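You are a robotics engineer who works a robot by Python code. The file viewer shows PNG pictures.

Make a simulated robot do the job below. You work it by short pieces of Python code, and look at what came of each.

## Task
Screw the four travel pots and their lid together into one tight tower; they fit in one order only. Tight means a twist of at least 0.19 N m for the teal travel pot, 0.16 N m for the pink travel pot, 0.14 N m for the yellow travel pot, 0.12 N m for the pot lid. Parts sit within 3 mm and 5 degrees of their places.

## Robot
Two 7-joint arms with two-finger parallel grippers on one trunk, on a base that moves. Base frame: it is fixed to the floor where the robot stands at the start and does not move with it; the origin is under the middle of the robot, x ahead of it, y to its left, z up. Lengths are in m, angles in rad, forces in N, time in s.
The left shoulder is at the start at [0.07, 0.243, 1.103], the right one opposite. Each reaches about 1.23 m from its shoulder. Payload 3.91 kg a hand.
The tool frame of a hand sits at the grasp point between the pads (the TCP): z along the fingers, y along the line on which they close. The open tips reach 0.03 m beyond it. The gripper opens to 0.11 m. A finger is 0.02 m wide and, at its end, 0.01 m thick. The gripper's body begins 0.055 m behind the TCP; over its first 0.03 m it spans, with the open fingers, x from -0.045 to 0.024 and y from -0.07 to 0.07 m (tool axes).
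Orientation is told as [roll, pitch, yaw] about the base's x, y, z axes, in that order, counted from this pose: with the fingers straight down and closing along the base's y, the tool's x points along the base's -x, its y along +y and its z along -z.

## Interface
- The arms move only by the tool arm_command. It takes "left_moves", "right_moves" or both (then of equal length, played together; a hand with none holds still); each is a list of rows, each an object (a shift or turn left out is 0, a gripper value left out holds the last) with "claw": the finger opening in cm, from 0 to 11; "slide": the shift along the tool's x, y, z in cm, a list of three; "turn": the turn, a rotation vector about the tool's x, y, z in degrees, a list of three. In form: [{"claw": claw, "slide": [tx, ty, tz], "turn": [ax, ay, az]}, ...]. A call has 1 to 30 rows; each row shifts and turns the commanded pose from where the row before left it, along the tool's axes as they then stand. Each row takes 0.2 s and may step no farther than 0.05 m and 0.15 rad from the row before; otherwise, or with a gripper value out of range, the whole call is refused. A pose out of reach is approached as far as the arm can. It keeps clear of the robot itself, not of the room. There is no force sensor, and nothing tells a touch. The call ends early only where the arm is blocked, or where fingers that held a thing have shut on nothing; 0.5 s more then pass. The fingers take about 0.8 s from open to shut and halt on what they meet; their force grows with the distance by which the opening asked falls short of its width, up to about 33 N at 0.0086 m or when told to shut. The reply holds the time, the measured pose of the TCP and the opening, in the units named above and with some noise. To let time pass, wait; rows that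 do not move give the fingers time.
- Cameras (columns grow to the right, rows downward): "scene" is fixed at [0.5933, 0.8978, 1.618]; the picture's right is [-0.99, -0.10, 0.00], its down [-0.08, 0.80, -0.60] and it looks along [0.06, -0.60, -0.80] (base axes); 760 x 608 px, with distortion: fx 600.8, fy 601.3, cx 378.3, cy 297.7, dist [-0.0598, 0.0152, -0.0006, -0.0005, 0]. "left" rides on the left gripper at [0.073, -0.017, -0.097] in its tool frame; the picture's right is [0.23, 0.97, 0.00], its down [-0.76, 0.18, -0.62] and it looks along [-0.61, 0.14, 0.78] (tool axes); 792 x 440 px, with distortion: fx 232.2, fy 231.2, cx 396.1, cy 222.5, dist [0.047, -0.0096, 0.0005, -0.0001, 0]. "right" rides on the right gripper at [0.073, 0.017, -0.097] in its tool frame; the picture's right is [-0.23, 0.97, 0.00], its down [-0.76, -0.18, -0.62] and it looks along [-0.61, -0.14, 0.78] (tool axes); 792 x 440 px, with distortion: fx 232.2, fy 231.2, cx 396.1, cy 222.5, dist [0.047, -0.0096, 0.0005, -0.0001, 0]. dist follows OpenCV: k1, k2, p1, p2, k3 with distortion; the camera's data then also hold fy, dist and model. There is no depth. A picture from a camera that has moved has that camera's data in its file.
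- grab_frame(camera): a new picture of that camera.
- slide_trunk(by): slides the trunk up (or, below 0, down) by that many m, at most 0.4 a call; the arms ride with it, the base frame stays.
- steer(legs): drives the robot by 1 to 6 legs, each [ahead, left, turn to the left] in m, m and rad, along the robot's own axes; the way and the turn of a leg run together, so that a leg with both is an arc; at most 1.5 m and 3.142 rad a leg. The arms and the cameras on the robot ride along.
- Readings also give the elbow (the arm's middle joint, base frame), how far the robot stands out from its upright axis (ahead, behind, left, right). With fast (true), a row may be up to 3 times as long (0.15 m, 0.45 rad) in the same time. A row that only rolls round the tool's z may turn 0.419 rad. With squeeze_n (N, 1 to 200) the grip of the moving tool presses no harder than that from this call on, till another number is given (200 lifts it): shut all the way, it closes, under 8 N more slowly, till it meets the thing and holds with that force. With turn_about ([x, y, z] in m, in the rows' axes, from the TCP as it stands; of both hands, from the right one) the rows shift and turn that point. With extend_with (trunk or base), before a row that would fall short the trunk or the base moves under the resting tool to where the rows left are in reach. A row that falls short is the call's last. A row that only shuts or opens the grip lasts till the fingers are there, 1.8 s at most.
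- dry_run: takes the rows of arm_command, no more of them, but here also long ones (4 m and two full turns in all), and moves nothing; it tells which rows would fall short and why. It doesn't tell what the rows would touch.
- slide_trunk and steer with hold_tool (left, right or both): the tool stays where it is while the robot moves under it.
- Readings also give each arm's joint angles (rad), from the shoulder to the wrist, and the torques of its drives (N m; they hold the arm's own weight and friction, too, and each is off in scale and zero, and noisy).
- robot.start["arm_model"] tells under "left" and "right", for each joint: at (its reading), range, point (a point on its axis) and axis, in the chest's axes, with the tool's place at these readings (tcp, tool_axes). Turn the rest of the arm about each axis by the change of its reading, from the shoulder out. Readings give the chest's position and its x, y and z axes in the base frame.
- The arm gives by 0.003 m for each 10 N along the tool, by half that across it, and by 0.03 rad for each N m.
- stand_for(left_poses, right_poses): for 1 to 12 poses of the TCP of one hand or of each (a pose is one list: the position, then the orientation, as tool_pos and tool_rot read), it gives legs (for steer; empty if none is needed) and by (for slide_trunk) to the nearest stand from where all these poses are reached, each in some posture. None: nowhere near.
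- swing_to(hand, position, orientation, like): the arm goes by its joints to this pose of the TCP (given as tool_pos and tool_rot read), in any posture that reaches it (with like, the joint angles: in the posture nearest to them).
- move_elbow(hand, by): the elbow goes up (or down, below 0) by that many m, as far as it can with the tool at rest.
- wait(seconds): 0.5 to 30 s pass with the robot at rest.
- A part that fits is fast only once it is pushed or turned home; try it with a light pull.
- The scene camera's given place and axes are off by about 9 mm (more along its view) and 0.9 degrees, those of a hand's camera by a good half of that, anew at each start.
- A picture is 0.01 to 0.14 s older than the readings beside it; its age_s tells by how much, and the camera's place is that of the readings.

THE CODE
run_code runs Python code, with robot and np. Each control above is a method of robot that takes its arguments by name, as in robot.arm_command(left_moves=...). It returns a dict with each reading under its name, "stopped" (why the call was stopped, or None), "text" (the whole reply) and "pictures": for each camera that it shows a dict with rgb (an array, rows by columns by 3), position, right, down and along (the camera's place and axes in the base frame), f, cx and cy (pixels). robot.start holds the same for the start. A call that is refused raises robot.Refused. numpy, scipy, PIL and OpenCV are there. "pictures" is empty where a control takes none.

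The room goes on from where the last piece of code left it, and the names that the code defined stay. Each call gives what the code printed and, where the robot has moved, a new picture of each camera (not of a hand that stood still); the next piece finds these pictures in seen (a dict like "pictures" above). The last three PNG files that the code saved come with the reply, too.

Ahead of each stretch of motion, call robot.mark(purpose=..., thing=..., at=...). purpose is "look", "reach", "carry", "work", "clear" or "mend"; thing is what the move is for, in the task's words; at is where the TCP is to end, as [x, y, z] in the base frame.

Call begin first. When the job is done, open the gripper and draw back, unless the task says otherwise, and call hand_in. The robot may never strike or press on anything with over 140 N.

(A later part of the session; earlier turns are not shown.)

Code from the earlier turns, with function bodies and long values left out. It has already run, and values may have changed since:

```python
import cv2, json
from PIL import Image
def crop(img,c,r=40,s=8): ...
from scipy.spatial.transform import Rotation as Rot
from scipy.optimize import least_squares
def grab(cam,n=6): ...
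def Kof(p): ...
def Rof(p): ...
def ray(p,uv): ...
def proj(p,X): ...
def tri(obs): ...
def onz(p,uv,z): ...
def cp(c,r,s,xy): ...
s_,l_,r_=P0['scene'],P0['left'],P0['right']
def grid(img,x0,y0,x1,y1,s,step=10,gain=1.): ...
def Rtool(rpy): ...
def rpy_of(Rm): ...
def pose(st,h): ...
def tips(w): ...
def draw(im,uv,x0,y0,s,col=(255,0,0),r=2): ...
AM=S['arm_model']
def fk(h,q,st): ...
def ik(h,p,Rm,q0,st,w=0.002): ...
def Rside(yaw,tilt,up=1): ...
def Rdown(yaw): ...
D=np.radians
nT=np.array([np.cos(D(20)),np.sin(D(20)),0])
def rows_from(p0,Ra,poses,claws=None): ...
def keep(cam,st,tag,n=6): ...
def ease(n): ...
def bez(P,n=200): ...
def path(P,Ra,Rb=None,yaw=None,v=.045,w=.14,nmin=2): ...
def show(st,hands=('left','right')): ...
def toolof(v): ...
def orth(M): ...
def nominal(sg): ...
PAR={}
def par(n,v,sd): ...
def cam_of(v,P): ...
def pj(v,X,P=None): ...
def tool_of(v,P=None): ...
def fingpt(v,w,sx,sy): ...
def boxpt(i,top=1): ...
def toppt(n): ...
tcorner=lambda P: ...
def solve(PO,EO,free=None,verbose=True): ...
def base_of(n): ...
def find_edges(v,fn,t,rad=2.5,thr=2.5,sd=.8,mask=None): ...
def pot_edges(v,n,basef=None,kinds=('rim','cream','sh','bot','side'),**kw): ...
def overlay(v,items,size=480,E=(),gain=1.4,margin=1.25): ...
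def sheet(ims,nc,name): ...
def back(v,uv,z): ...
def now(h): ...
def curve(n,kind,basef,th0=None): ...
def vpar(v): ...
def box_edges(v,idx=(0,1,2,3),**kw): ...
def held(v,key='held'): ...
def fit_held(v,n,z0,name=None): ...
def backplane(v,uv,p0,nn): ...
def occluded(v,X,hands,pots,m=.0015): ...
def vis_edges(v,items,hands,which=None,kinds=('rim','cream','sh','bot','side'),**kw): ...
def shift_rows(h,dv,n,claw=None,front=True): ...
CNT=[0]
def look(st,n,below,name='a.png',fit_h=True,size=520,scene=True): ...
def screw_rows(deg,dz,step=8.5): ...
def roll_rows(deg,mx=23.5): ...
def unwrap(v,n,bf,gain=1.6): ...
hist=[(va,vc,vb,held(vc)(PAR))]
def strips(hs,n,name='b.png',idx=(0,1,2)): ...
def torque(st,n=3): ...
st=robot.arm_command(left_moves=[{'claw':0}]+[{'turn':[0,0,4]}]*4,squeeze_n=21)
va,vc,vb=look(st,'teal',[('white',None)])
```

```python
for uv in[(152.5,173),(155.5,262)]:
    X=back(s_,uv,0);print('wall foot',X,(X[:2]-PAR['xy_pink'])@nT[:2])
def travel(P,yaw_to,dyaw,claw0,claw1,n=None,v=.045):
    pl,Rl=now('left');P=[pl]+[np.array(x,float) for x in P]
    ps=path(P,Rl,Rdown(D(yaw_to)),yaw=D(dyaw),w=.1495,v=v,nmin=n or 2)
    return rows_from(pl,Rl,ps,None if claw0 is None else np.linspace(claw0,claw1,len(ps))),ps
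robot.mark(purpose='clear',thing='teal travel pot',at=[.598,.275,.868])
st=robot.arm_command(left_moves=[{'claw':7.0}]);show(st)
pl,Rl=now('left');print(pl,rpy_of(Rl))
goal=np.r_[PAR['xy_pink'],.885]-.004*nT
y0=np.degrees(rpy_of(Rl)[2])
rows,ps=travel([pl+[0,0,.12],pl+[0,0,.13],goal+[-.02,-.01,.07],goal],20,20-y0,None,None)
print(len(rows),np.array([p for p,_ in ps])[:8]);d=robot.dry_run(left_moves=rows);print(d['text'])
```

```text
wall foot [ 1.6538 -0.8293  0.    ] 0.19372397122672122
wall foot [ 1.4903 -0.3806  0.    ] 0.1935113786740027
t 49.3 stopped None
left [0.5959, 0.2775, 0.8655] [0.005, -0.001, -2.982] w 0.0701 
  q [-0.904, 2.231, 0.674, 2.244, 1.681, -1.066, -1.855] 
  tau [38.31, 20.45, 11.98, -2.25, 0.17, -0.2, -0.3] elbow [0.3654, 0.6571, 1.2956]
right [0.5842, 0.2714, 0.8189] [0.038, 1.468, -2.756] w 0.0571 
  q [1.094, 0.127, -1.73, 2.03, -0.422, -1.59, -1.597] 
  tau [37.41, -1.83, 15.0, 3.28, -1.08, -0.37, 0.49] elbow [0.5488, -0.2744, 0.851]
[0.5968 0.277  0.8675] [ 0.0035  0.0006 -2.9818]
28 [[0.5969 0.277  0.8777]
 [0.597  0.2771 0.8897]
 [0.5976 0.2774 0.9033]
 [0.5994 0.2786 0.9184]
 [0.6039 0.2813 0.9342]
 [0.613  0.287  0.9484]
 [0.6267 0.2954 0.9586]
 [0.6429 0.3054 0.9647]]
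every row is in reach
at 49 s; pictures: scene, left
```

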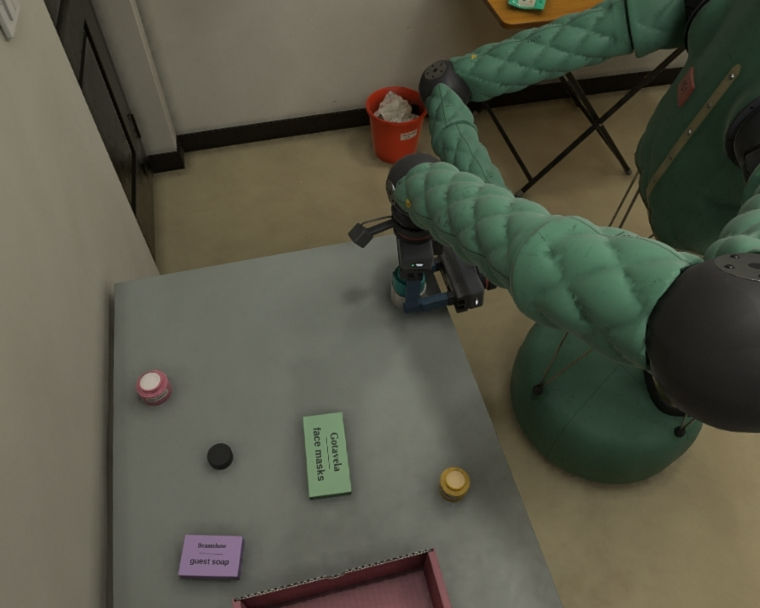

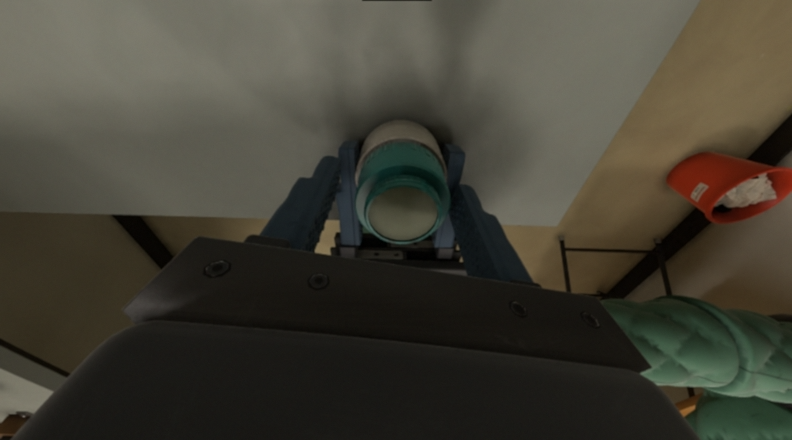

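```python
c6=keep('left',st,'rel1');a6=keep('right',st,'rel1')
wall=PAR['xy_pink']@nT[:2]+.063
hull=np.array([[.025,.075,-.06],[.025,-.075,-.06],[-.025,.075,-.06],[-.025,-.075,-.06],[-.046,.022,-.06],[-.046,-.022,-.06],[.11,-.035,-.1],[.11,0,-.1]])
print('wall clearance',min(wall-((p+hull@Rm.T)@nT).max() for p,Rm in ps))
for r_w,w_ in zip(rows[-3:],[6.6]*3): r_w['claw']=w_
robot.mark(purpose='reach',thing='pink travel pot',at=goal.tolist())
st=robot.arm_command(left_moves=rows);show(st)
c7=keep('left',st,'lpink');a7=keep('right',st,'lpink');b7=keep('scene',st,'lpink')
print(goal,now('left')[0],rpy_of(now('left')[1]))
# tower model: base pose and the heights of the parts on it
par('tow',np.r_[PAR['xy_white'],PAR['zt'],0,0],[.003,.003,.0003,.006,.006]);par('z_teal',.0326,.001)
def intower(n):
    def f(P):
        t=P['tow'];Q=cv2.Rodrigues(np.r_[t[3:5],0.])[0];return t[:3]+Q[:,2]*(0 if n=='white' else P['z_'+n][0]),Q
    return f
tower=[('white',intower('white')),('teal',intower('teal'))]
ks=[vpar(v) for v in(c6,a6,c7,a7)]
PAR['tow'][0]-=.001
for it,rad in enumerate([4,2.5,1.5]):
    E=[e for v in(c6,a6) for e in vis_edges(v,tower,[(c6,.07),(a6,.0571)],rad=rad)]+[e for v in(a7,b7) for e in vis_edges(v,tower+[('pink',None),('lid',None)],[(c7,.066),(a7,.0571)],rad=rad if v is a7 else 1.5)]
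    E+=vis_edges(c7,[('pink',None),('lid',None)],[(c7,.066)],rad=rad)+box_edges(a7,rad=1.5)+box_edges(a6,rad=1.5)
    solve([],E,ks+['tow','z_teal'],verbose=it==2)
p,Rm=tool_of(c7);print('tool',p,'pink in tool',Rm.T@(base_of('pink')(PAR)[0]-p))
sheet([overlay(v,tower,450,E) for v in(c6,a6,a7,b7)]+[overlay(c7,[(n,None)],450,E) for n in('pink','lid')],3,'a.png')
```

```text
wall clearance 0.020999999999999908
t 56.1 stopped None
left [0.9587, 0.5002, 0.8848] [0.0, -0.002, 0.351] w 0.0662 
  q [-1.107, 2.517, 0.55, 1.15, 2.267, -1.122, 0.517] 
  tau [57.65, 15.11, 9.7, -12.33, 0.32, -0.23, -0.29] elbow [0.4848, 0.5429, 1.2766]
right [0.5841, 0.2715, 0.8189] [0.042, 1.468, -2.752] w 0.0571 
  q [1.094, 0.126, -1.731, 2.032, -0.424, -1.593, -1.599] 
  tau [37.76, -1.85, 15.32, 4.13, -0.9, -0.22, 0.36] elbow [0.5488, -0.2744, 0.851]
[0.96  0.499 0.885] [0.9598 0.4994 0.8857] [ 0.0002 -0.0039  0.3505]
cost 56.305671571163415 592
d_left_rel1 [ 0.0007  0.0006 -0.0011 -0.0014  0.0014 -0.0001] +- [0.5 0.5 0.4 2.2 2.2 2.5]
d_right_rel1 [ 0.0001 -0.0002  0.0001 -0.0012 -0.0003 -0.0013] +- [0.5 0.5 0.4 1.1 2.  1.9]
d_left_lpink [-0.0009 -0.0008  0.0007  0.0011  0.0019 -0.0008] +- [0.4 0.4 0.3 2.1 2.1 1.1]
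d_right_lpink [ 0.0001 -0.0001  0.0002 -0.0011 -0.0005 -0.0023] +- [0.5 0.5 0.3 1.  0.8 1.1]
tow [ 0.5977  0.2751  0.7996 -0.0063  0.0044] +- [0.5 0.5 0.2 2.3 2.2]
z_teal [0.0329] +- [0.2]
tool [0.9587 0.4986 0.8863] pink in tool [-0.0051 -0.0003  0.0865]
at 56 s; pictures: scene, left, a.png
```

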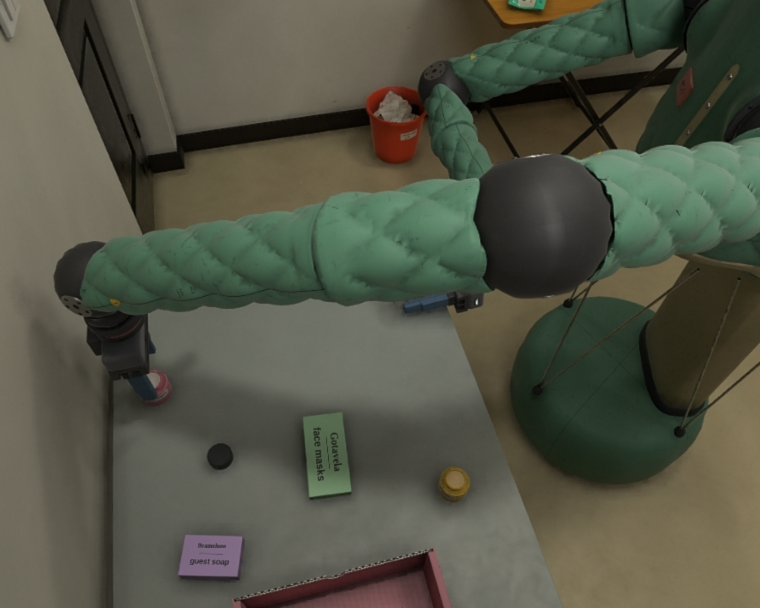

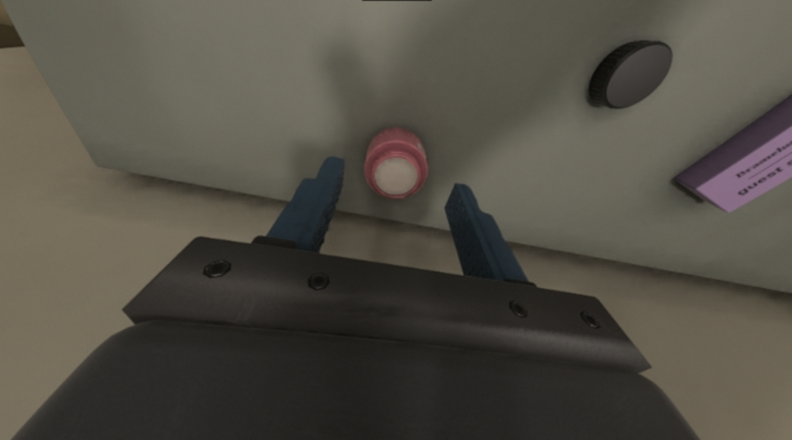

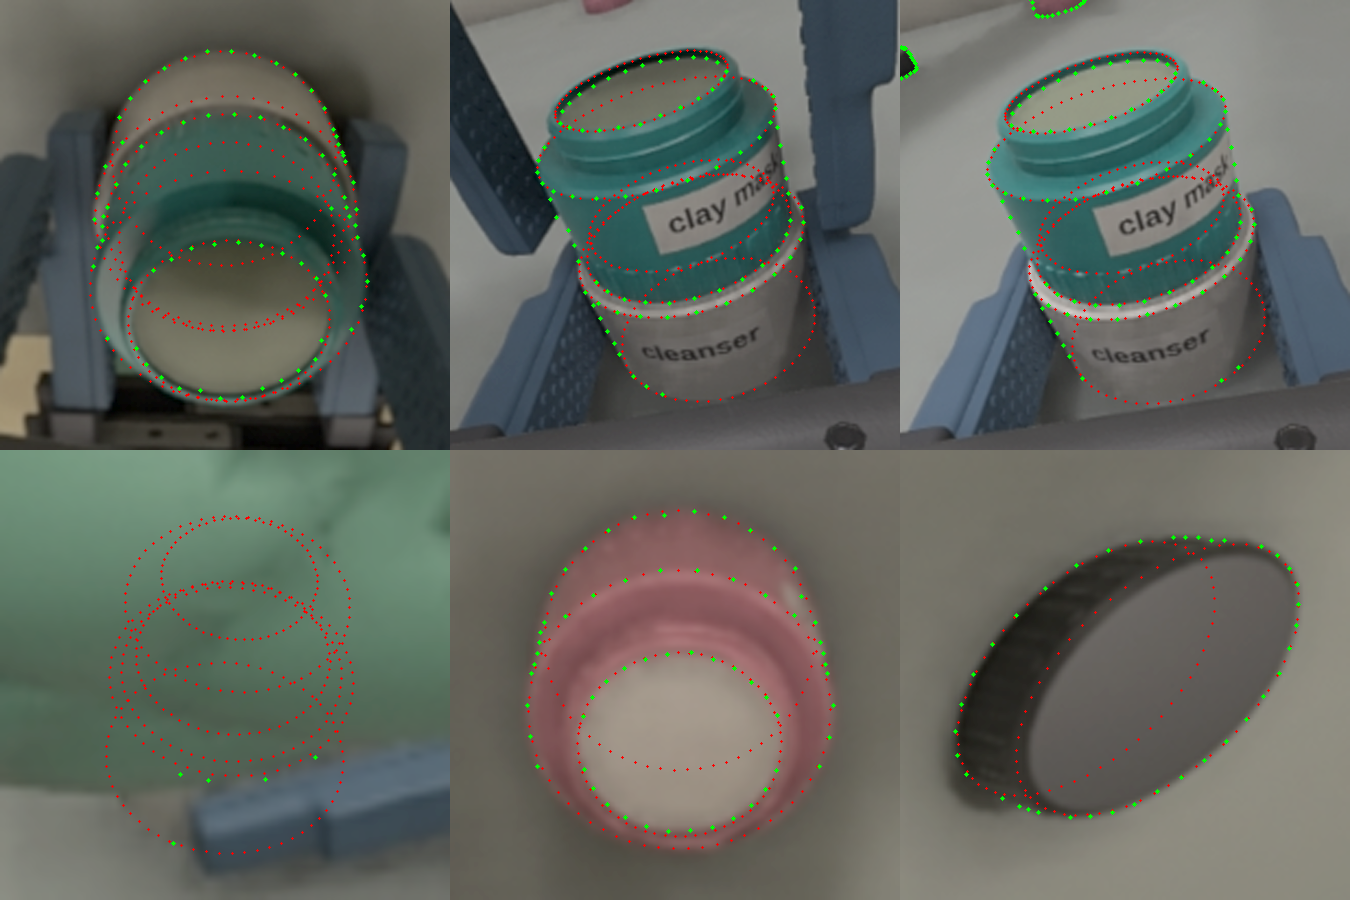

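```python
def locate(st,n,others=(),name='a.png'):
    CNT[0]+=1;v=keep('left',st,'k%d'%CNT[0],4);k=vpar(v);items=[(m,None) for m in (n,)+tuple(others)]
    PAR[k][:3]=.5*(np.array(st['left_tool_pos'])-toolof(v)[0])
    for rad in(4,2.5,1.5):
        E=vis_edges(v,items,[(v,st['left_grip_width'])],rad=rad);solve([],E,[k],verbose=False)
    p,Rm=tool_of(v);L=Rm.T@(base_of(n)(PAR)[0]-p);print('tool',p,rpy_of(Rm),n,'in tool',L)
    sheet([overlay(v,[i],450,E) for i in items],len(items),name);return L,v
robot.mark(purpose='reach',thing='pink travel pot',at=[.9637,.5003,.839])
st=robot.arm_command(left_moves=shift_rows('left',np.r_[PAR['xy_pink'],PAR['zt'][0]+.0392]-p,5,6.2));show(st,['left'])
Lp,v=locate(st,'pink')
```

```text
t 57.3 stopped None
left [0.9618, 0.5014, 0.8551] [0.0, -0.001, 0.351] w 0.0617 
  q [-1.131, 2.55, 0.489, 1.127, 2.334, -1.072, 0.48] 
  tau [57.21, 14.15, 9.2, -13.06, 0.18, -0.1, -0.29] elbow [0.4988, 0.529, 1.2686]
tool [0.9627 0.5006 0.8567] [-0.0008 -0.0014  0.3505] pink in tool [-0.0008 -0.0006  0.0569]
at 57 s; pictures: scene, left, a.png
```

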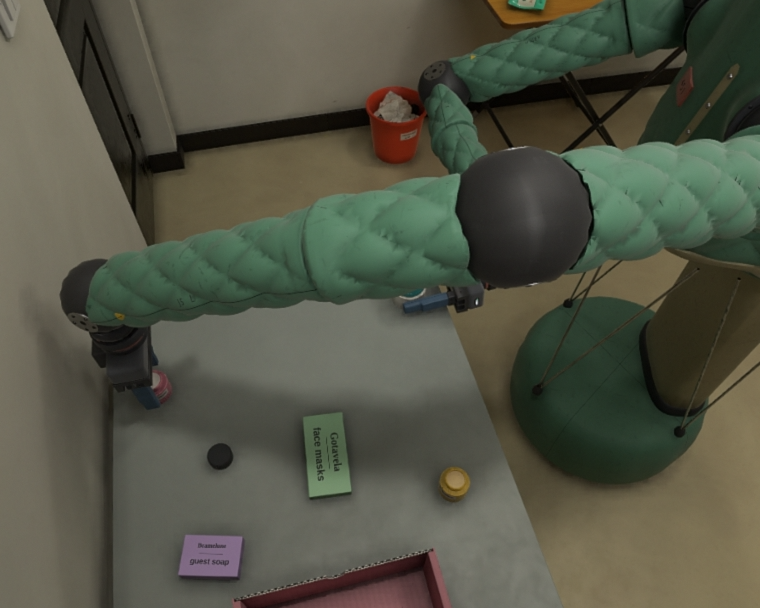

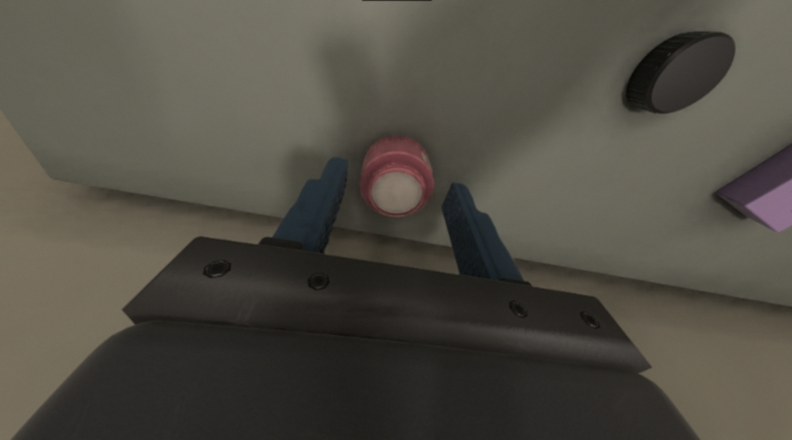

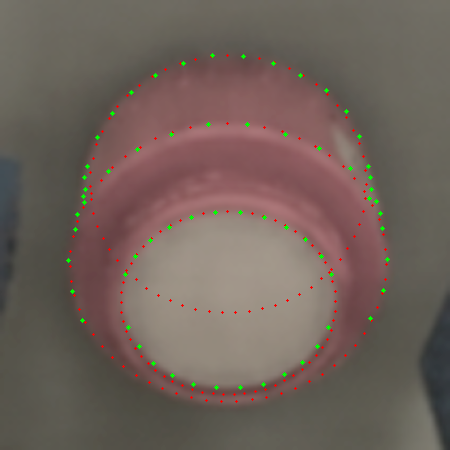

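```python
print(st['text'])
d=robot.dry_run(left_moves=[{'slide':[-.08,-.06,.9]},{'slide':[0,0,.9]}]);print(d['text'])
# self-motion of the left arm at the grasp pose
rg=np.array(AM['left']['range'])
def selfmotion(pos,yaw,q,steps=30,dq=.06):
    out=[];q=np.array(q)
    for sg in(1,-1):
        qq=q.copy()
        for i in range(steps):
            def f(x):
                a_,b_,_,_=fk('left',x,st);return np.r_[a_-pos,.3*Rot.from_matrix(b_@Rdown(yaw).T).as_rotvec()]
            r=least_squares(lambda x:np.r_[f(x),1e-3*(x-qq)],qq);qq=r.x;nv=np.linalg.svd(r.jac[:6])[2][-1]
            if i==0: nv*=sg*np.sign(nv[0])
            else: nv*=np.sign(nv@last)
            last=nv
            if i%3==0: print(sg,qq.round(2),fk('left',qq,st)[2][3].round(3),'OK' if ((qq>rg[:,0])&(qq<rg[:,1])).all() else '')
            qq=qq+dq*nv
selfmotion(fk('left',st['left_joint angles'],st)[0],D(20),st['left_joint angles'],45,.08)
```

```text
time_s: 57.3
left_tool_pos: [0.9618, 0.5014, 0.8551]
left_tool_rot: [0.0, -0.001, 0.351]
left_grip_width: 0.0617
left_joint angles: [-1.131, 2.55, 0.489, 1.127, 2.334, -1.072, 0.48]
left_joint torques: [57.21, 14.15, 9.2, -13.06, 0.18, -0.1, -0.29]
left_elbow: [0.4988, 0.529, 1.2686]
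left hand out of reach, approached as far as the arm can: row 4 (row 4: joint 1, 2 at its end (1 is at the shoulder); short by 0.011 m and 0.0 rad)
right_tool_pos: [0.5841, 0.2715, 0.8189]
right_tool_rot: [0.045, 1.465, -2.749]
right_grip_width: 0.0571
right_joint angles: [1.094, 0.126, -1.731, 2.032, -0.426, -1.593, -1.599]
right_joint torques: [37.89, -1.94, 13.92, 3.9, -0.99, -0.08, 0.38]
right_elbow: [0.545, -0.2747, 0.8512]
left joints allow a turn about the tool's z of: [3.316, -2.443]
trunk travel left (down, up): [-0.548, 0.392]
robot x, y, heading: [0.0007, 0.0037, -0.004]
stands out: [1.019, 0.27, 0.629, 0.354]
chest position: [0.0109, 0.0041, 1.1038]
chest axes: [[0.9999, 0.0, -0.0103], [0.0, 1.0, -0.0037], [0.0103, 0.0037, 0.9999]]
left hand would fall short: row 1, 2 (row 1: joint 1, 2 at its end (1 is at the shoulder); short by 0.006 m and 0.0 rad; another posture of the arm reaches the last pose; with extend_with the robot looks for a place from which the rows are in reach)
1 [-1.13  2.55  0.49  1.12  2.34 -1.08  0.47] [0.503 0.529 1.267] OK
1 [-1.1   2.62  0.35  1.12  2.49 -1.03  0.41] [0.512 0.502 1.288] 
1 [-1.08  2.69  0.22  1.12  2.66 -0.99  0.33] [0.522 0.472 1.303] 
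1 [-1.06  2.76  0.09  1.12  2.82 -0.96  0.24] [0.532 0.441 1.315] 
1 [-1.06  2.83 -0.03  1.12  2.99 -0.94  0.15] [0.541 0.409 1.321] 
1 [-1.07  2.9  -0.15  1.12  3.17 -0.93  0.05] [0.551 0.376 1.323] 
1 [-1.08  2.97 -0.27  1.12  3.34 -0.94 -0.04] [0.56  0.344 1.32 ] 
1 [-1.11  3.04 -0.39  1.12  3.51 -0.96 -0.13] [0.569 0.311 1.312] 
1 [-1.14  3.11 -0.51  1.12  3.68 -1.   -0.22] [0.578 0.28  1.299] 
1 [-1.18  3.17 -0.64  1.12  3.84 -1.05 -0.3 ] [0.586 0.249 1.281] 
1 [-1.23  3.23 -0.77  1.12  4.   -1.11 -0.37] [0.592 0.221 1.258] 
1 [-1.29  3.28 -0.91  1.12  4.16 -1.17 -0.42] [0.598 0.195 1.23 ] 
1 [-1.36  3.33 -1.06  1.12  4.3  -1.25 -0.46] [0.603 0.174 1.198] 
1 [-1.43  3.36 -1.21  1.12  4.44 -1.33 -0.49] [0.605 0.158 1.163] 
1 [-1.51  3.38 -1.36  1.12  4.58 -1.42 -0.51] [0.606 0.148 1.126] 
-1 [-1.13  2.55  0.49  1.12  2.34 -1.08  0.47] [0.503 0.529 1.267] OK
-1 [-1.18  2.49  0.64  1.12  2.19 -1.14  0.53] [0.495 0.553 1.243] 
-1 [-1.25  2.43  0.81  1.12  2.06 -1.21  0.58] [0.488 0.573 1.216] 
-1 [-1.32  2.39  0.97  1.12  1.93 -1.28  0.61] [0.482 0.589 1.187] 
-1 [-1.4   2.36  1.15  1.12  1.81 -1.35  0.63] [0.476 0.601 1.156] 
-1 [-1.49  2.33  1.32  1.12  1.7  -1.42  0.65] [0.473 0.608 1.126] 
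-1 [-1.59  2.32  1.5   1.12  1.6  -1.49  0.65] [0.47  0.612 1.094] 
-1 [-1.68  2.33  1.68  1.12  1.49 -1.56  0.65] [0.468 0.611 1.063] 
-1 [-1.78  2.34  1.86  1.12  1.38 -1.63  0.64] [0.468 0.607 1.032] 
-1 [-1.86  2.36  2.04  1.12  1.27 -1.7   0.62] [0.469 0.598 1.001] 
-1 [-1.95  2.4   2.21  1.12  1.15 -1.77  0.59] [0.471 0.586 0.97 ] 
-1 [-2.02  2.45  2.38  1.12  1.02 -1.84  0.56] [0.474 0.569 0.941] 
-1 [-2.08  2.5   2.54  1.12  0.89 -1.91  0.51] [0.479 0.547 0.913] 
-1 [-2.12  2.57  2.69  1.12  0.75 -1.97  0.45] [0.485 0.521 0.889] 
-1 [-2.15  2.64  2.84  1.12  0.59 -2.02  0.38] [0.492 0.492 0.868]
at 57 s; pictures: scene
```

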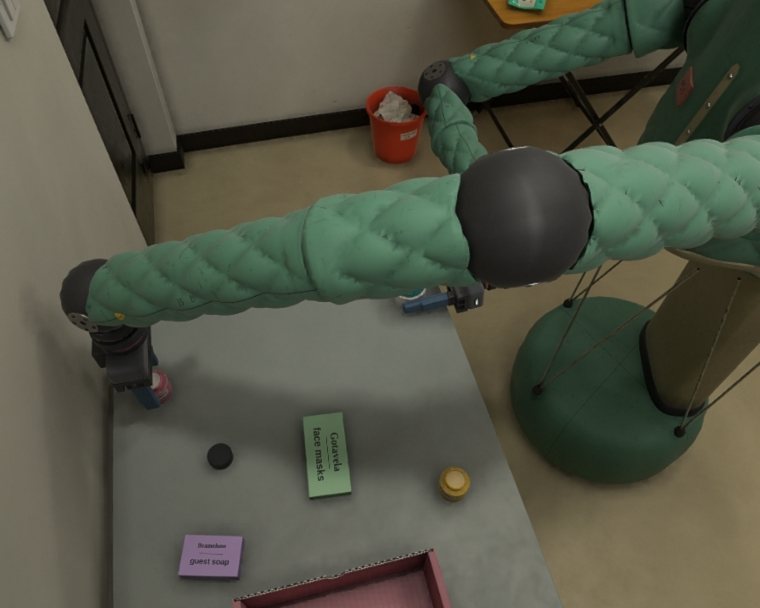

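```python
robot.mark(purpose='reach',thing='pink travel pot',at=[.9637,.5003,.838])
st=robot.slide_trunk(by=-.02,hold_tool='right');show(st);print(st['chest position'])
Lp,v=locate(st,'pink')
```

```text
t 58.4 stopped None
left [0.9629, 0.5017, 0.8357] [-0.002, -0.002, 0.351] w 0.0617 
  q [-1.129, 2.55, 0.489, 1.129, 2.334, -1.072, 0.482] 
  tau [57.47, 15.4, 9.2, -12.46, 0.26, -0.11, -0.25] elbow [0.4976, 0.5293, 1.2547]
right [0.584, 0.271, 0.8194] [0.056, 1.467, -2.739] w 0.0571 
  q [1.114, 0.124, -1.709, 2.054, -0.398, -1.607, -1.62] 
  tau [37.85, -1.8, 15.3, 3.81, -1.39, -0.16, 0.41] elbow [0.5542, -0.2713, 0.8395]
[0.0115, 0.0041, 1.0812]
tool [0.9624 0.4999 0.8379] [-0.0016 -0.0026  0.3504] pink in tool [-0.0013 -0.      0.0381]
at 58 s; pictures: scene, left, a.png
```

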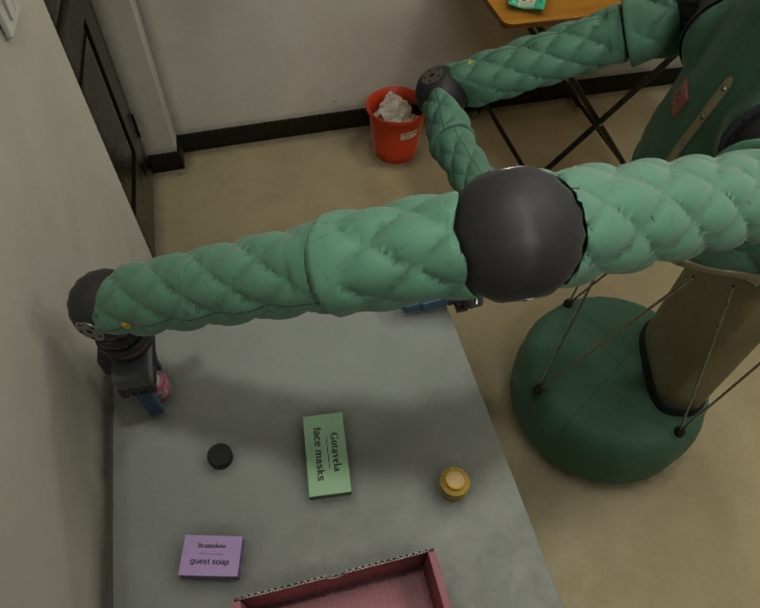

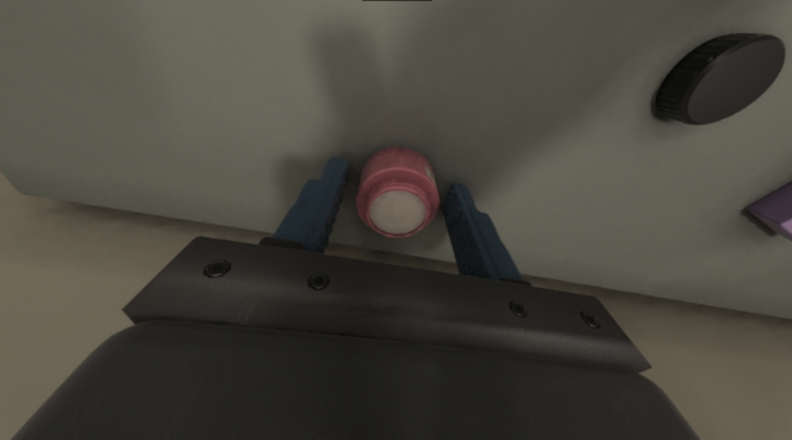

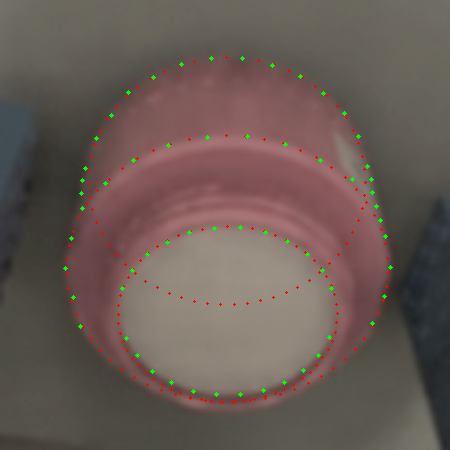

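```python
st=robot.arm_command(left_moves=[{'slide':[-.12,0,-.08],'claw':5.4},{'claw':0}],squeeze_n=18);show(st,['left'])
CNT[0]+=1;v=keep('left',st,'k%d'%CNT[0],4)
def fit_held(v,n,z0,w):
    par('held',[0,0,z0,0,0],[.003,.001,.001,.006,.003])
    for rad in(3,2,1.5):
        E=vis_edges(v,[(n,held(v))],[(v,w)],rad=rad);solve([],E,['held'],verbose=False)
    print('held',n,PAR['held']);return E
fit_held(v,'pink',.0386,st['left_grip_width'])
def neck(n):
    o,Q=intower(n)(PAR);return o+Q[:,2]*PAR['sh_'+n][3]
YAW0=104
hov=neck('teal')+[0,0,.008]-Rdown(D(YAW0))@PAR['held'][:3]
pl,Rl=now('left')
rows,ps=travel([pl+[0,0,.09]-.03*nT,hov+[.05,.03,.06],hov],YAW0,YAW0-20,None,None,v=.04)
print(hov,len(rows),'wall',min(wall-((p+hull@Rm.T)@nT).max() for p,Rm in ps),np.array([p for p,_ in ps])[[0,1,2,-4,-3,-2,-1]])
d=robot.dry_run(left_moves=rows+[{'slide':[0,0,1.5]},{'turn':[0,0,165]},{'turn':[0,0,165]}]);print(d['text'])
```

```text
t 59.7 stopped None
left [0.9625, 0.5023, 0.8352] [-0.004, -0.01, 0.349] w 0.0451 
  q [-1.126, 2.548, 0.489, 1.134, 2.328, -1.061, 0.485] 
  tau [57.92, 14.84, 8.82, -12.15, 0.27, -0.16, -0.21] elbow [0.4985, 0.5326, 1.2497]
held pink [-0.0004  0.0003  0.038  -0.0005  0.0016]
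[0.5984 0.2752 0.9141] 15 wall 0.024964282386775505 [[0.9562 0.4962 0.8535]
 [0.9413 0.488  0.8701]
 [0.9208 0.4759 0.8854]
 [0.6537 0.3096 0.9379]
 [0.6302 0.2949 0.9326]
 [0.6112 0.2831 0.9246]
 [0.5984 0.2752 0.9141]]
every row is in reach
at 60 s; pictures: scene, left
```

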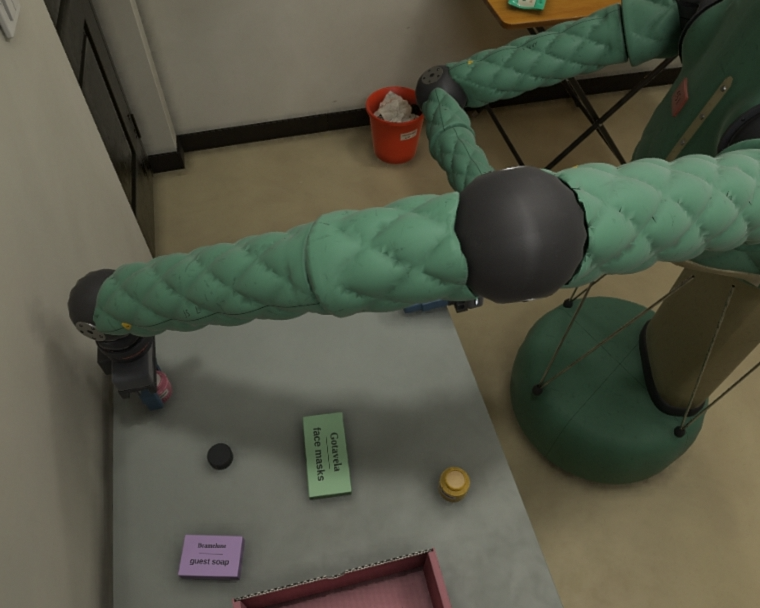

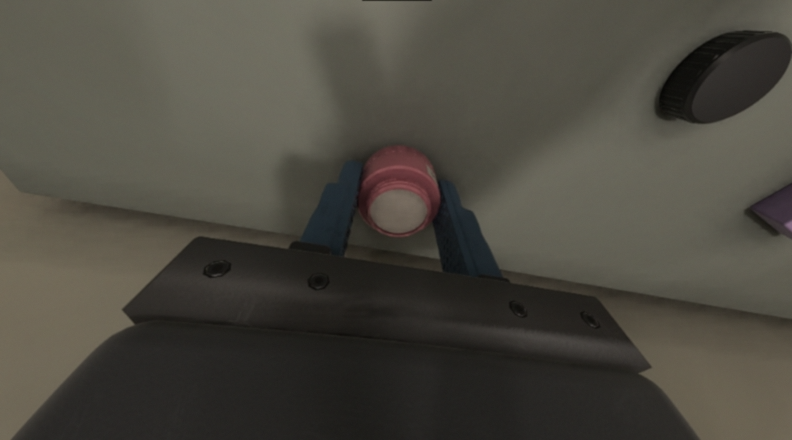

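```python
def travel(P,yaw_to,dyaw,claw0=None,claw1=None,n=None,v=.045,Rl=None):
    pl,Rn=now('left');P=[pl]+[np.array(x,float) for x in P]
    if Rl is None: Rl=Rn
    ps=path(P,Rl,Rdown(D(yaw_to)),yaw=D(dyaw),w=.1495,v=v,nmin=n or 2)
    return rows_from(pl,Rl,ps,None if claw0 is None else np.linspace(claw0,claw1,len(ps))),ps
def show(st,hands=('left','right')):
    print('t',st['time_s'],'stopped',st['stopped'],[l for l in st['text'].split('\n') if 'reach' in l or 'allow' in l or 'block' in l])
    for h in hands:
        print(h,st[h+'_tool_pos'],st[h+'_tool_rot'],'w',st[h+'_grip_width'],'\n  q',st[h+'_joint angles'],'\n  tau',st[h+'_joint torques'])
def look(st,n,below,name='a.png',size=520,first=4,loose=False):
    CNT[0]+=1;tag='k%d'%CNT[0]
    va,vc,vb=keep('right',st,tag,4),keep('left',st,tag,4),keep('scene',st,tag,4)
    ka,kc=vpar(va),vpar(vc);par('held',PAR['held'].copy(),[.002,.002,.003,.008,.005] if loose else [.001,.0003,.0015,.008,.003]);t0=PAR['tow'].copy();t0[2]=PAR['zt'][0];par('tow',t0,[.001,.001,.0005,.004,.004])
    PAR[kc][:3]=.5*(np.array(st['left_tool_pos'])-toolof(vc)[0])+[.0008,0,0]
    items=below+[(n,held(vc))];hands=[(vc,st['left_grip_width']),(va,st['right_grip_width'])]
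    for rad in(first,2.5,2,1.5):
        E=[e for v in(va,vc,vb) for e in vis_edges(v,items,hands,rad=rad if v is not vb else 1.5)]+box_edges(va,rad=1.5)
        solve([],E,[ka,kc,'held','tow'],verbose=False)
    o,Q=held(vc)(PAR);ot,Qt=intower('white')(PAR);rel=Qt.T@(o-ot)
    print(n,'base',o,'in tower',rel,'axis',Qt.T@Q[:,2],'held',PAR['held'],'\n tow',PAR['tow'],'tool',tool_of(vc)[0],'cam-read',toolof(vc)[0],rpy_of(toolof(vc)[1]))
    sheet([overlay(v,items,size,E,margin=1.1) for v in(va,vc,vb)],3,name)
    hist.append((va,vc,vb,(o,Q)));return rel
hov=hov+[0,0,.001]
rows,ps=travel([pl+[0,0,.09]-.03*nT,hov+[.05,.03,.06],hov],YAW0,YAW0-20,v=.04,Rl=Rtool([-.001,-.003,.3505]))
robot.mark(purpose='carry',thing='pink travel pot',at=hov.tolist())
st=robot.arm_command(left_moves=rows);show(st)
rel=look(st,'pink',tower)
```

```text
t 63.1 stopped None ["left joints allow a turn about the tool's z of: [5.934, -0.175]"]
left [0.5964, 0.2791, 0.9139] [-0.004, 0.001, 1.811] w 0.0451 
  q [-0.62, 2.396, 0.447, 2.246, 1.92, -0.929, 2.815] 
  tau [36.95, 22.5, 10.54, -6.22, 0.32, -0.18, -0.16]
right [0.584, 0.2716, 0.8189] [0.04, 1.465, -2.752] w 0.0571 
  q [1.112, 0.122, -1.709, 2.049, -0.396, -1.604, -1.618] 
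  tau [38.0, -2.16, 16.16, 4.01, -1.16, -0.23, 0.5]
pink base [0.5985 0.2772 0.876 ] in tower [0.0008 0.0021 0.0764] axis [-0.0018 -0.0017  1.    ] held [ 0.0001  0.0001  0.0369 -0.0048  0.0016] 
 tow [ 0.5977  0.2748  0.7995 -0.004   0.0014] tool [0.5984 0.2773 0.9129] cam-read [0.5978 0.2758 0.9137] [-0.0055 -0.0001  1.8121]
at 63 s; pictures: scene, left, a.png
```

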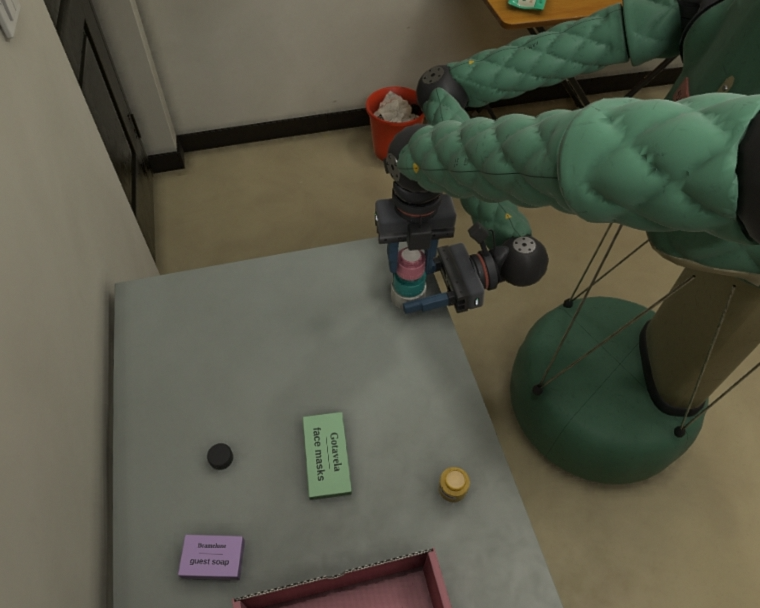

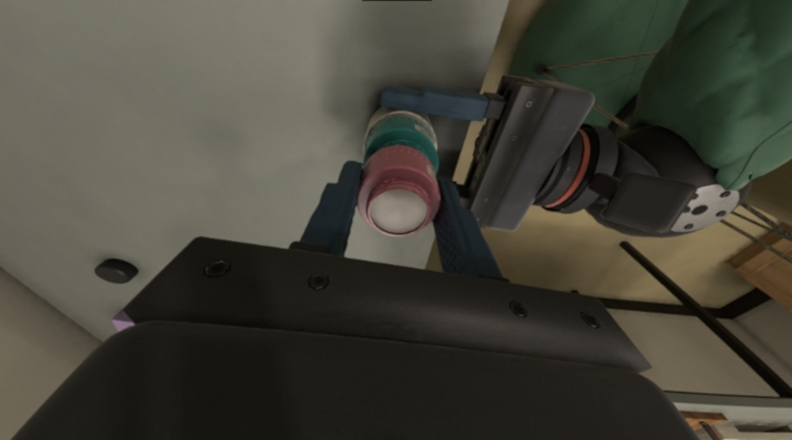

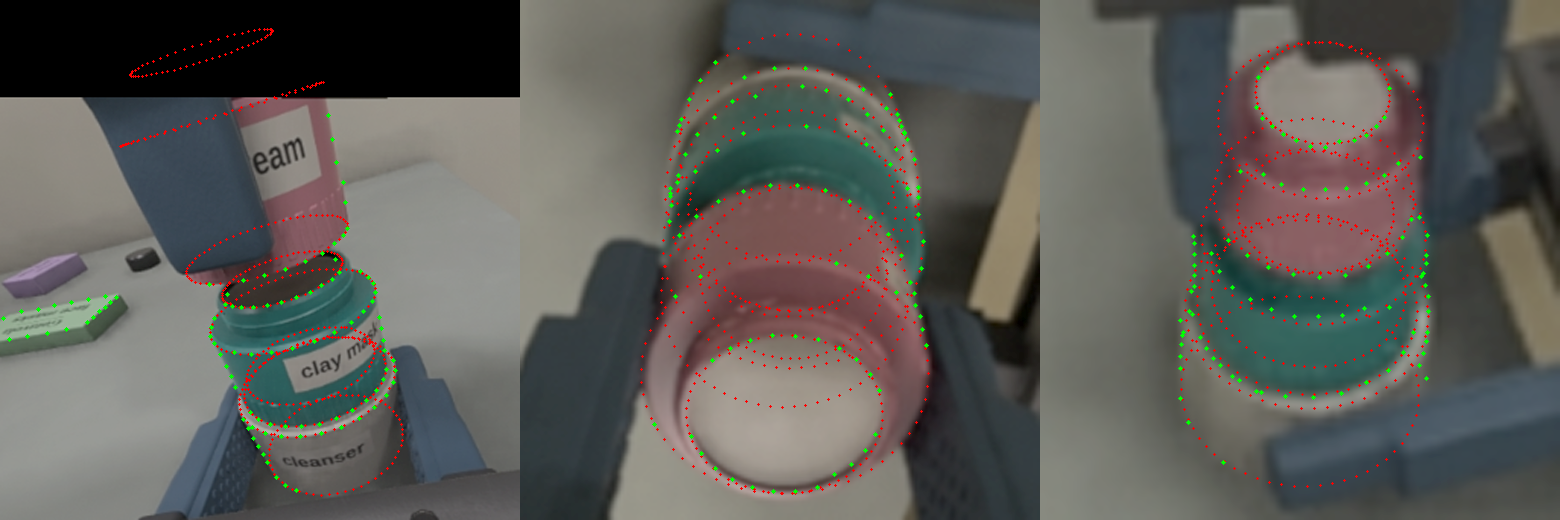

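```python
robot.mark(purpose='carry',thing='pink travel pot',at=[.5978,.2753,.901])
st=robot.arm_command(left_moves=shift_rows('left',[-.0005,-.0020,-.0128],5));show(st)
rel=look(st,'pink',tower);strips(hist[-1:],'pink')
```

```text
t 64.3 stopped None ["left joints allow a turn about the tool's z of: [5.934, -0.175]"]
left [0.5955, 0.276, 0.9007] [-0.003, 0.0, 1.811] w 0.0451 
  q [-0.639, 2.405, 0.443, 2.248, 1.904, -0.911, 2.831] 
  tau [35.62, 22.98, 9.89, -6.12, 0.13, 0.06, -0.23]
right [0.584, 0.2717, 0.8189] [0.039, 1.464, -2.754] w 0.0571 
  q [1.112, 0.122, -1.709, 2.049, -0.396, -1.602, -1.616] 
  tau [37.76, -1.23, 15.36, 3.99, -1.27, -0.05, 0.4]
pink base [0.5973 0.2751 0.8652] in tower [-0.0003 -0.0001  0.0653] axis [ 0.0011 -0.0003  1.    ] held [ 0.0003  0.0001  0.0366 -0.0061  0.0017] 
 tow [ 0.5976  0.2751  0.7999 -0.0025  0.0011] tool [0.5972 0.2754 0.9018] cam-read [0.5971 0.2751 0.9036] [-0.0035 -0.0024  1.8119]
at 64 s; pictures: scene, left, a.png, b.png
```

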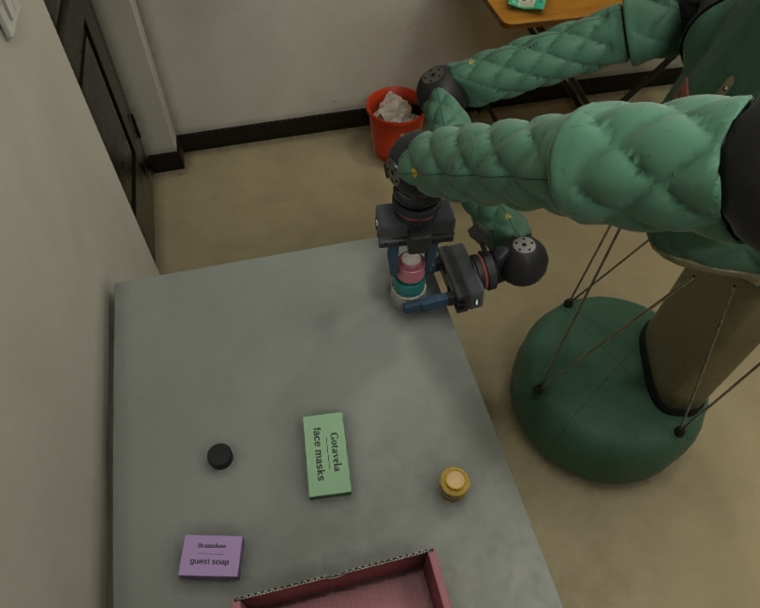

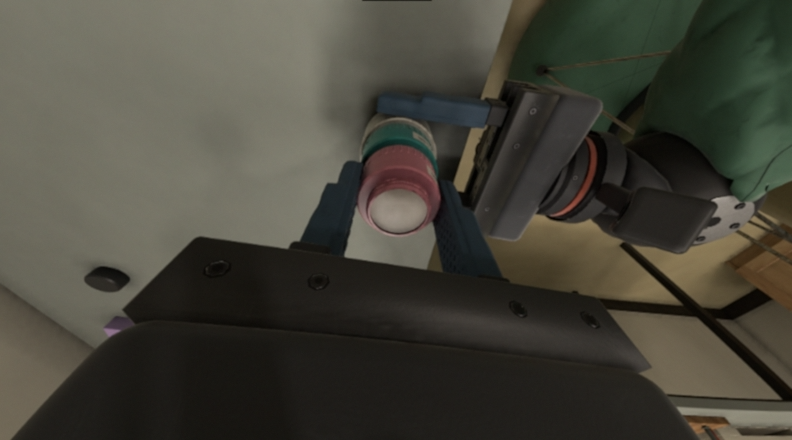

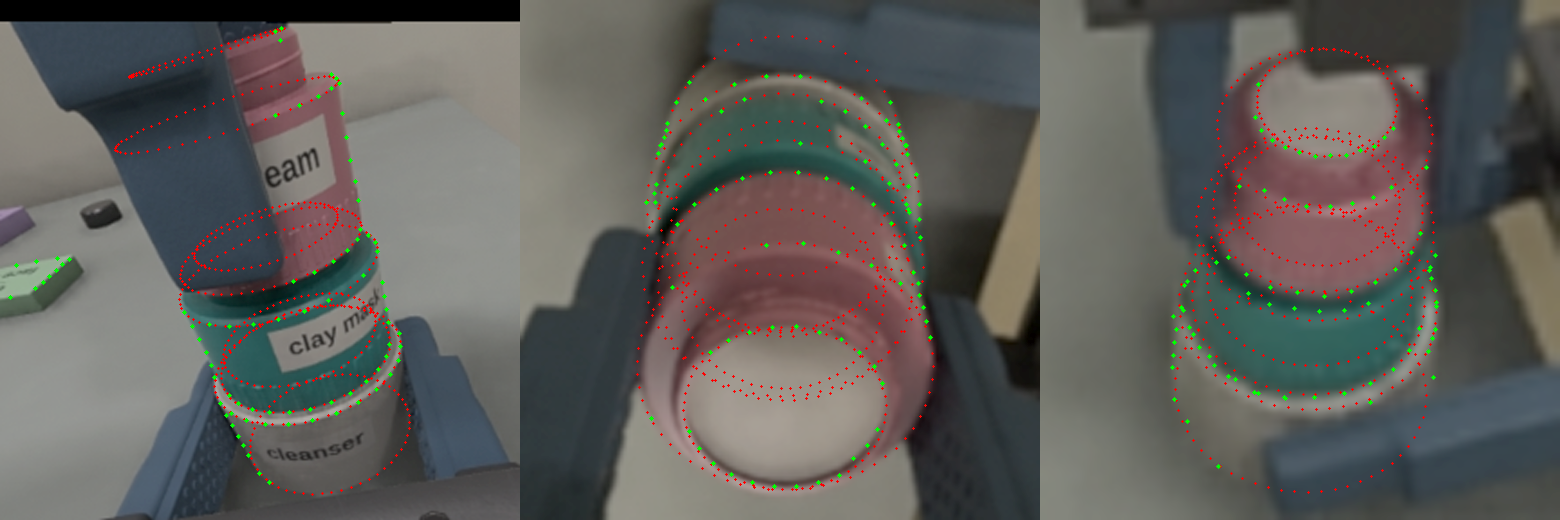

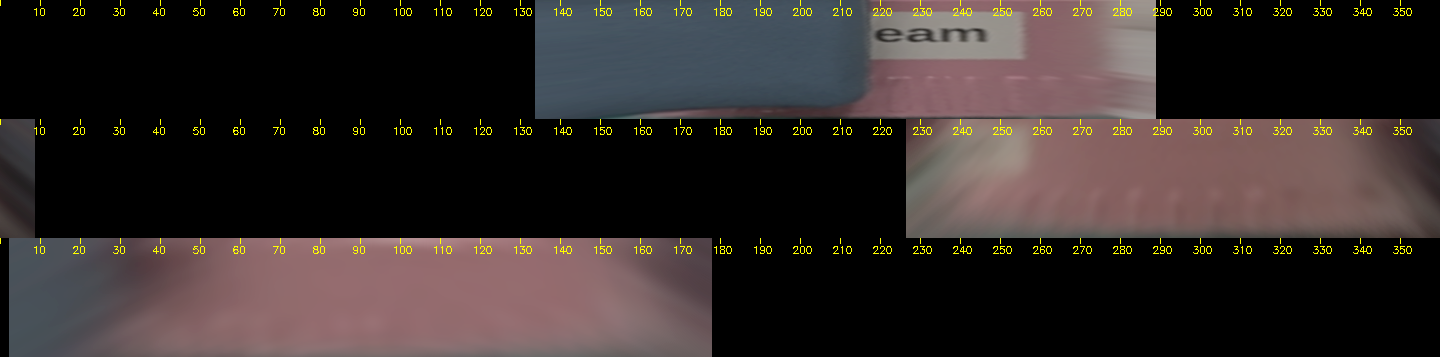

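```python
rows=screw_rows(255,.0021);rows[0]['slide'][2]+=.05
robot.mark(purpose='work',thing='pink travel pot',at=[.5976,.2753,.899])
st=robot.arm_command(left_moves=rows);show(st)
rel=look(st,'pink',tower);strips(hist[-1:],'pink')
```

```text
t 70.7 stopped None ["left joints allow a turn about the tool's z of: [1.396, -4.712]"]
left [0.5971, 0.2759, 0.8995] [-0.009, 0.004, -2.638] w 0.0451 
  q [-0.845, 2.211, 0.731, 2.246, 1.761, -1.161, -1.538] 
  tau [35.19, 21.7, 11.84, -2.79, 0.33, 0.5, -0.22]
right [0.5844, 0.2712, 0.8189] [0.001, 1.467, -2.795] w 0.0571 
  q [1.11, 0.124, -1.707, 2.047, -0.398, -1.604, -1.613] 
  tau [38.09, -4.0, 15.3, 3.47, -1.21, 0.28, 0.25]
pink base [0.5986 0.2747 0.8642] in tower [0.0007 0.0001 0.0646] axis [-0.0062 -0.0064  1.    ] held [ 0.0004  0.0001  0.0371 -0.0046  0.0027] 
 tow [ 0.5978  0.2746  0.7996 -0.001   0.0012] tool [0.5981 0.2744 0.9013] cam-read [0.5974 0.2729 0.9015] [-0.0064  0.0033 -2.6379]
at 71 s; pictures: scene, left, a.png, b.png
```

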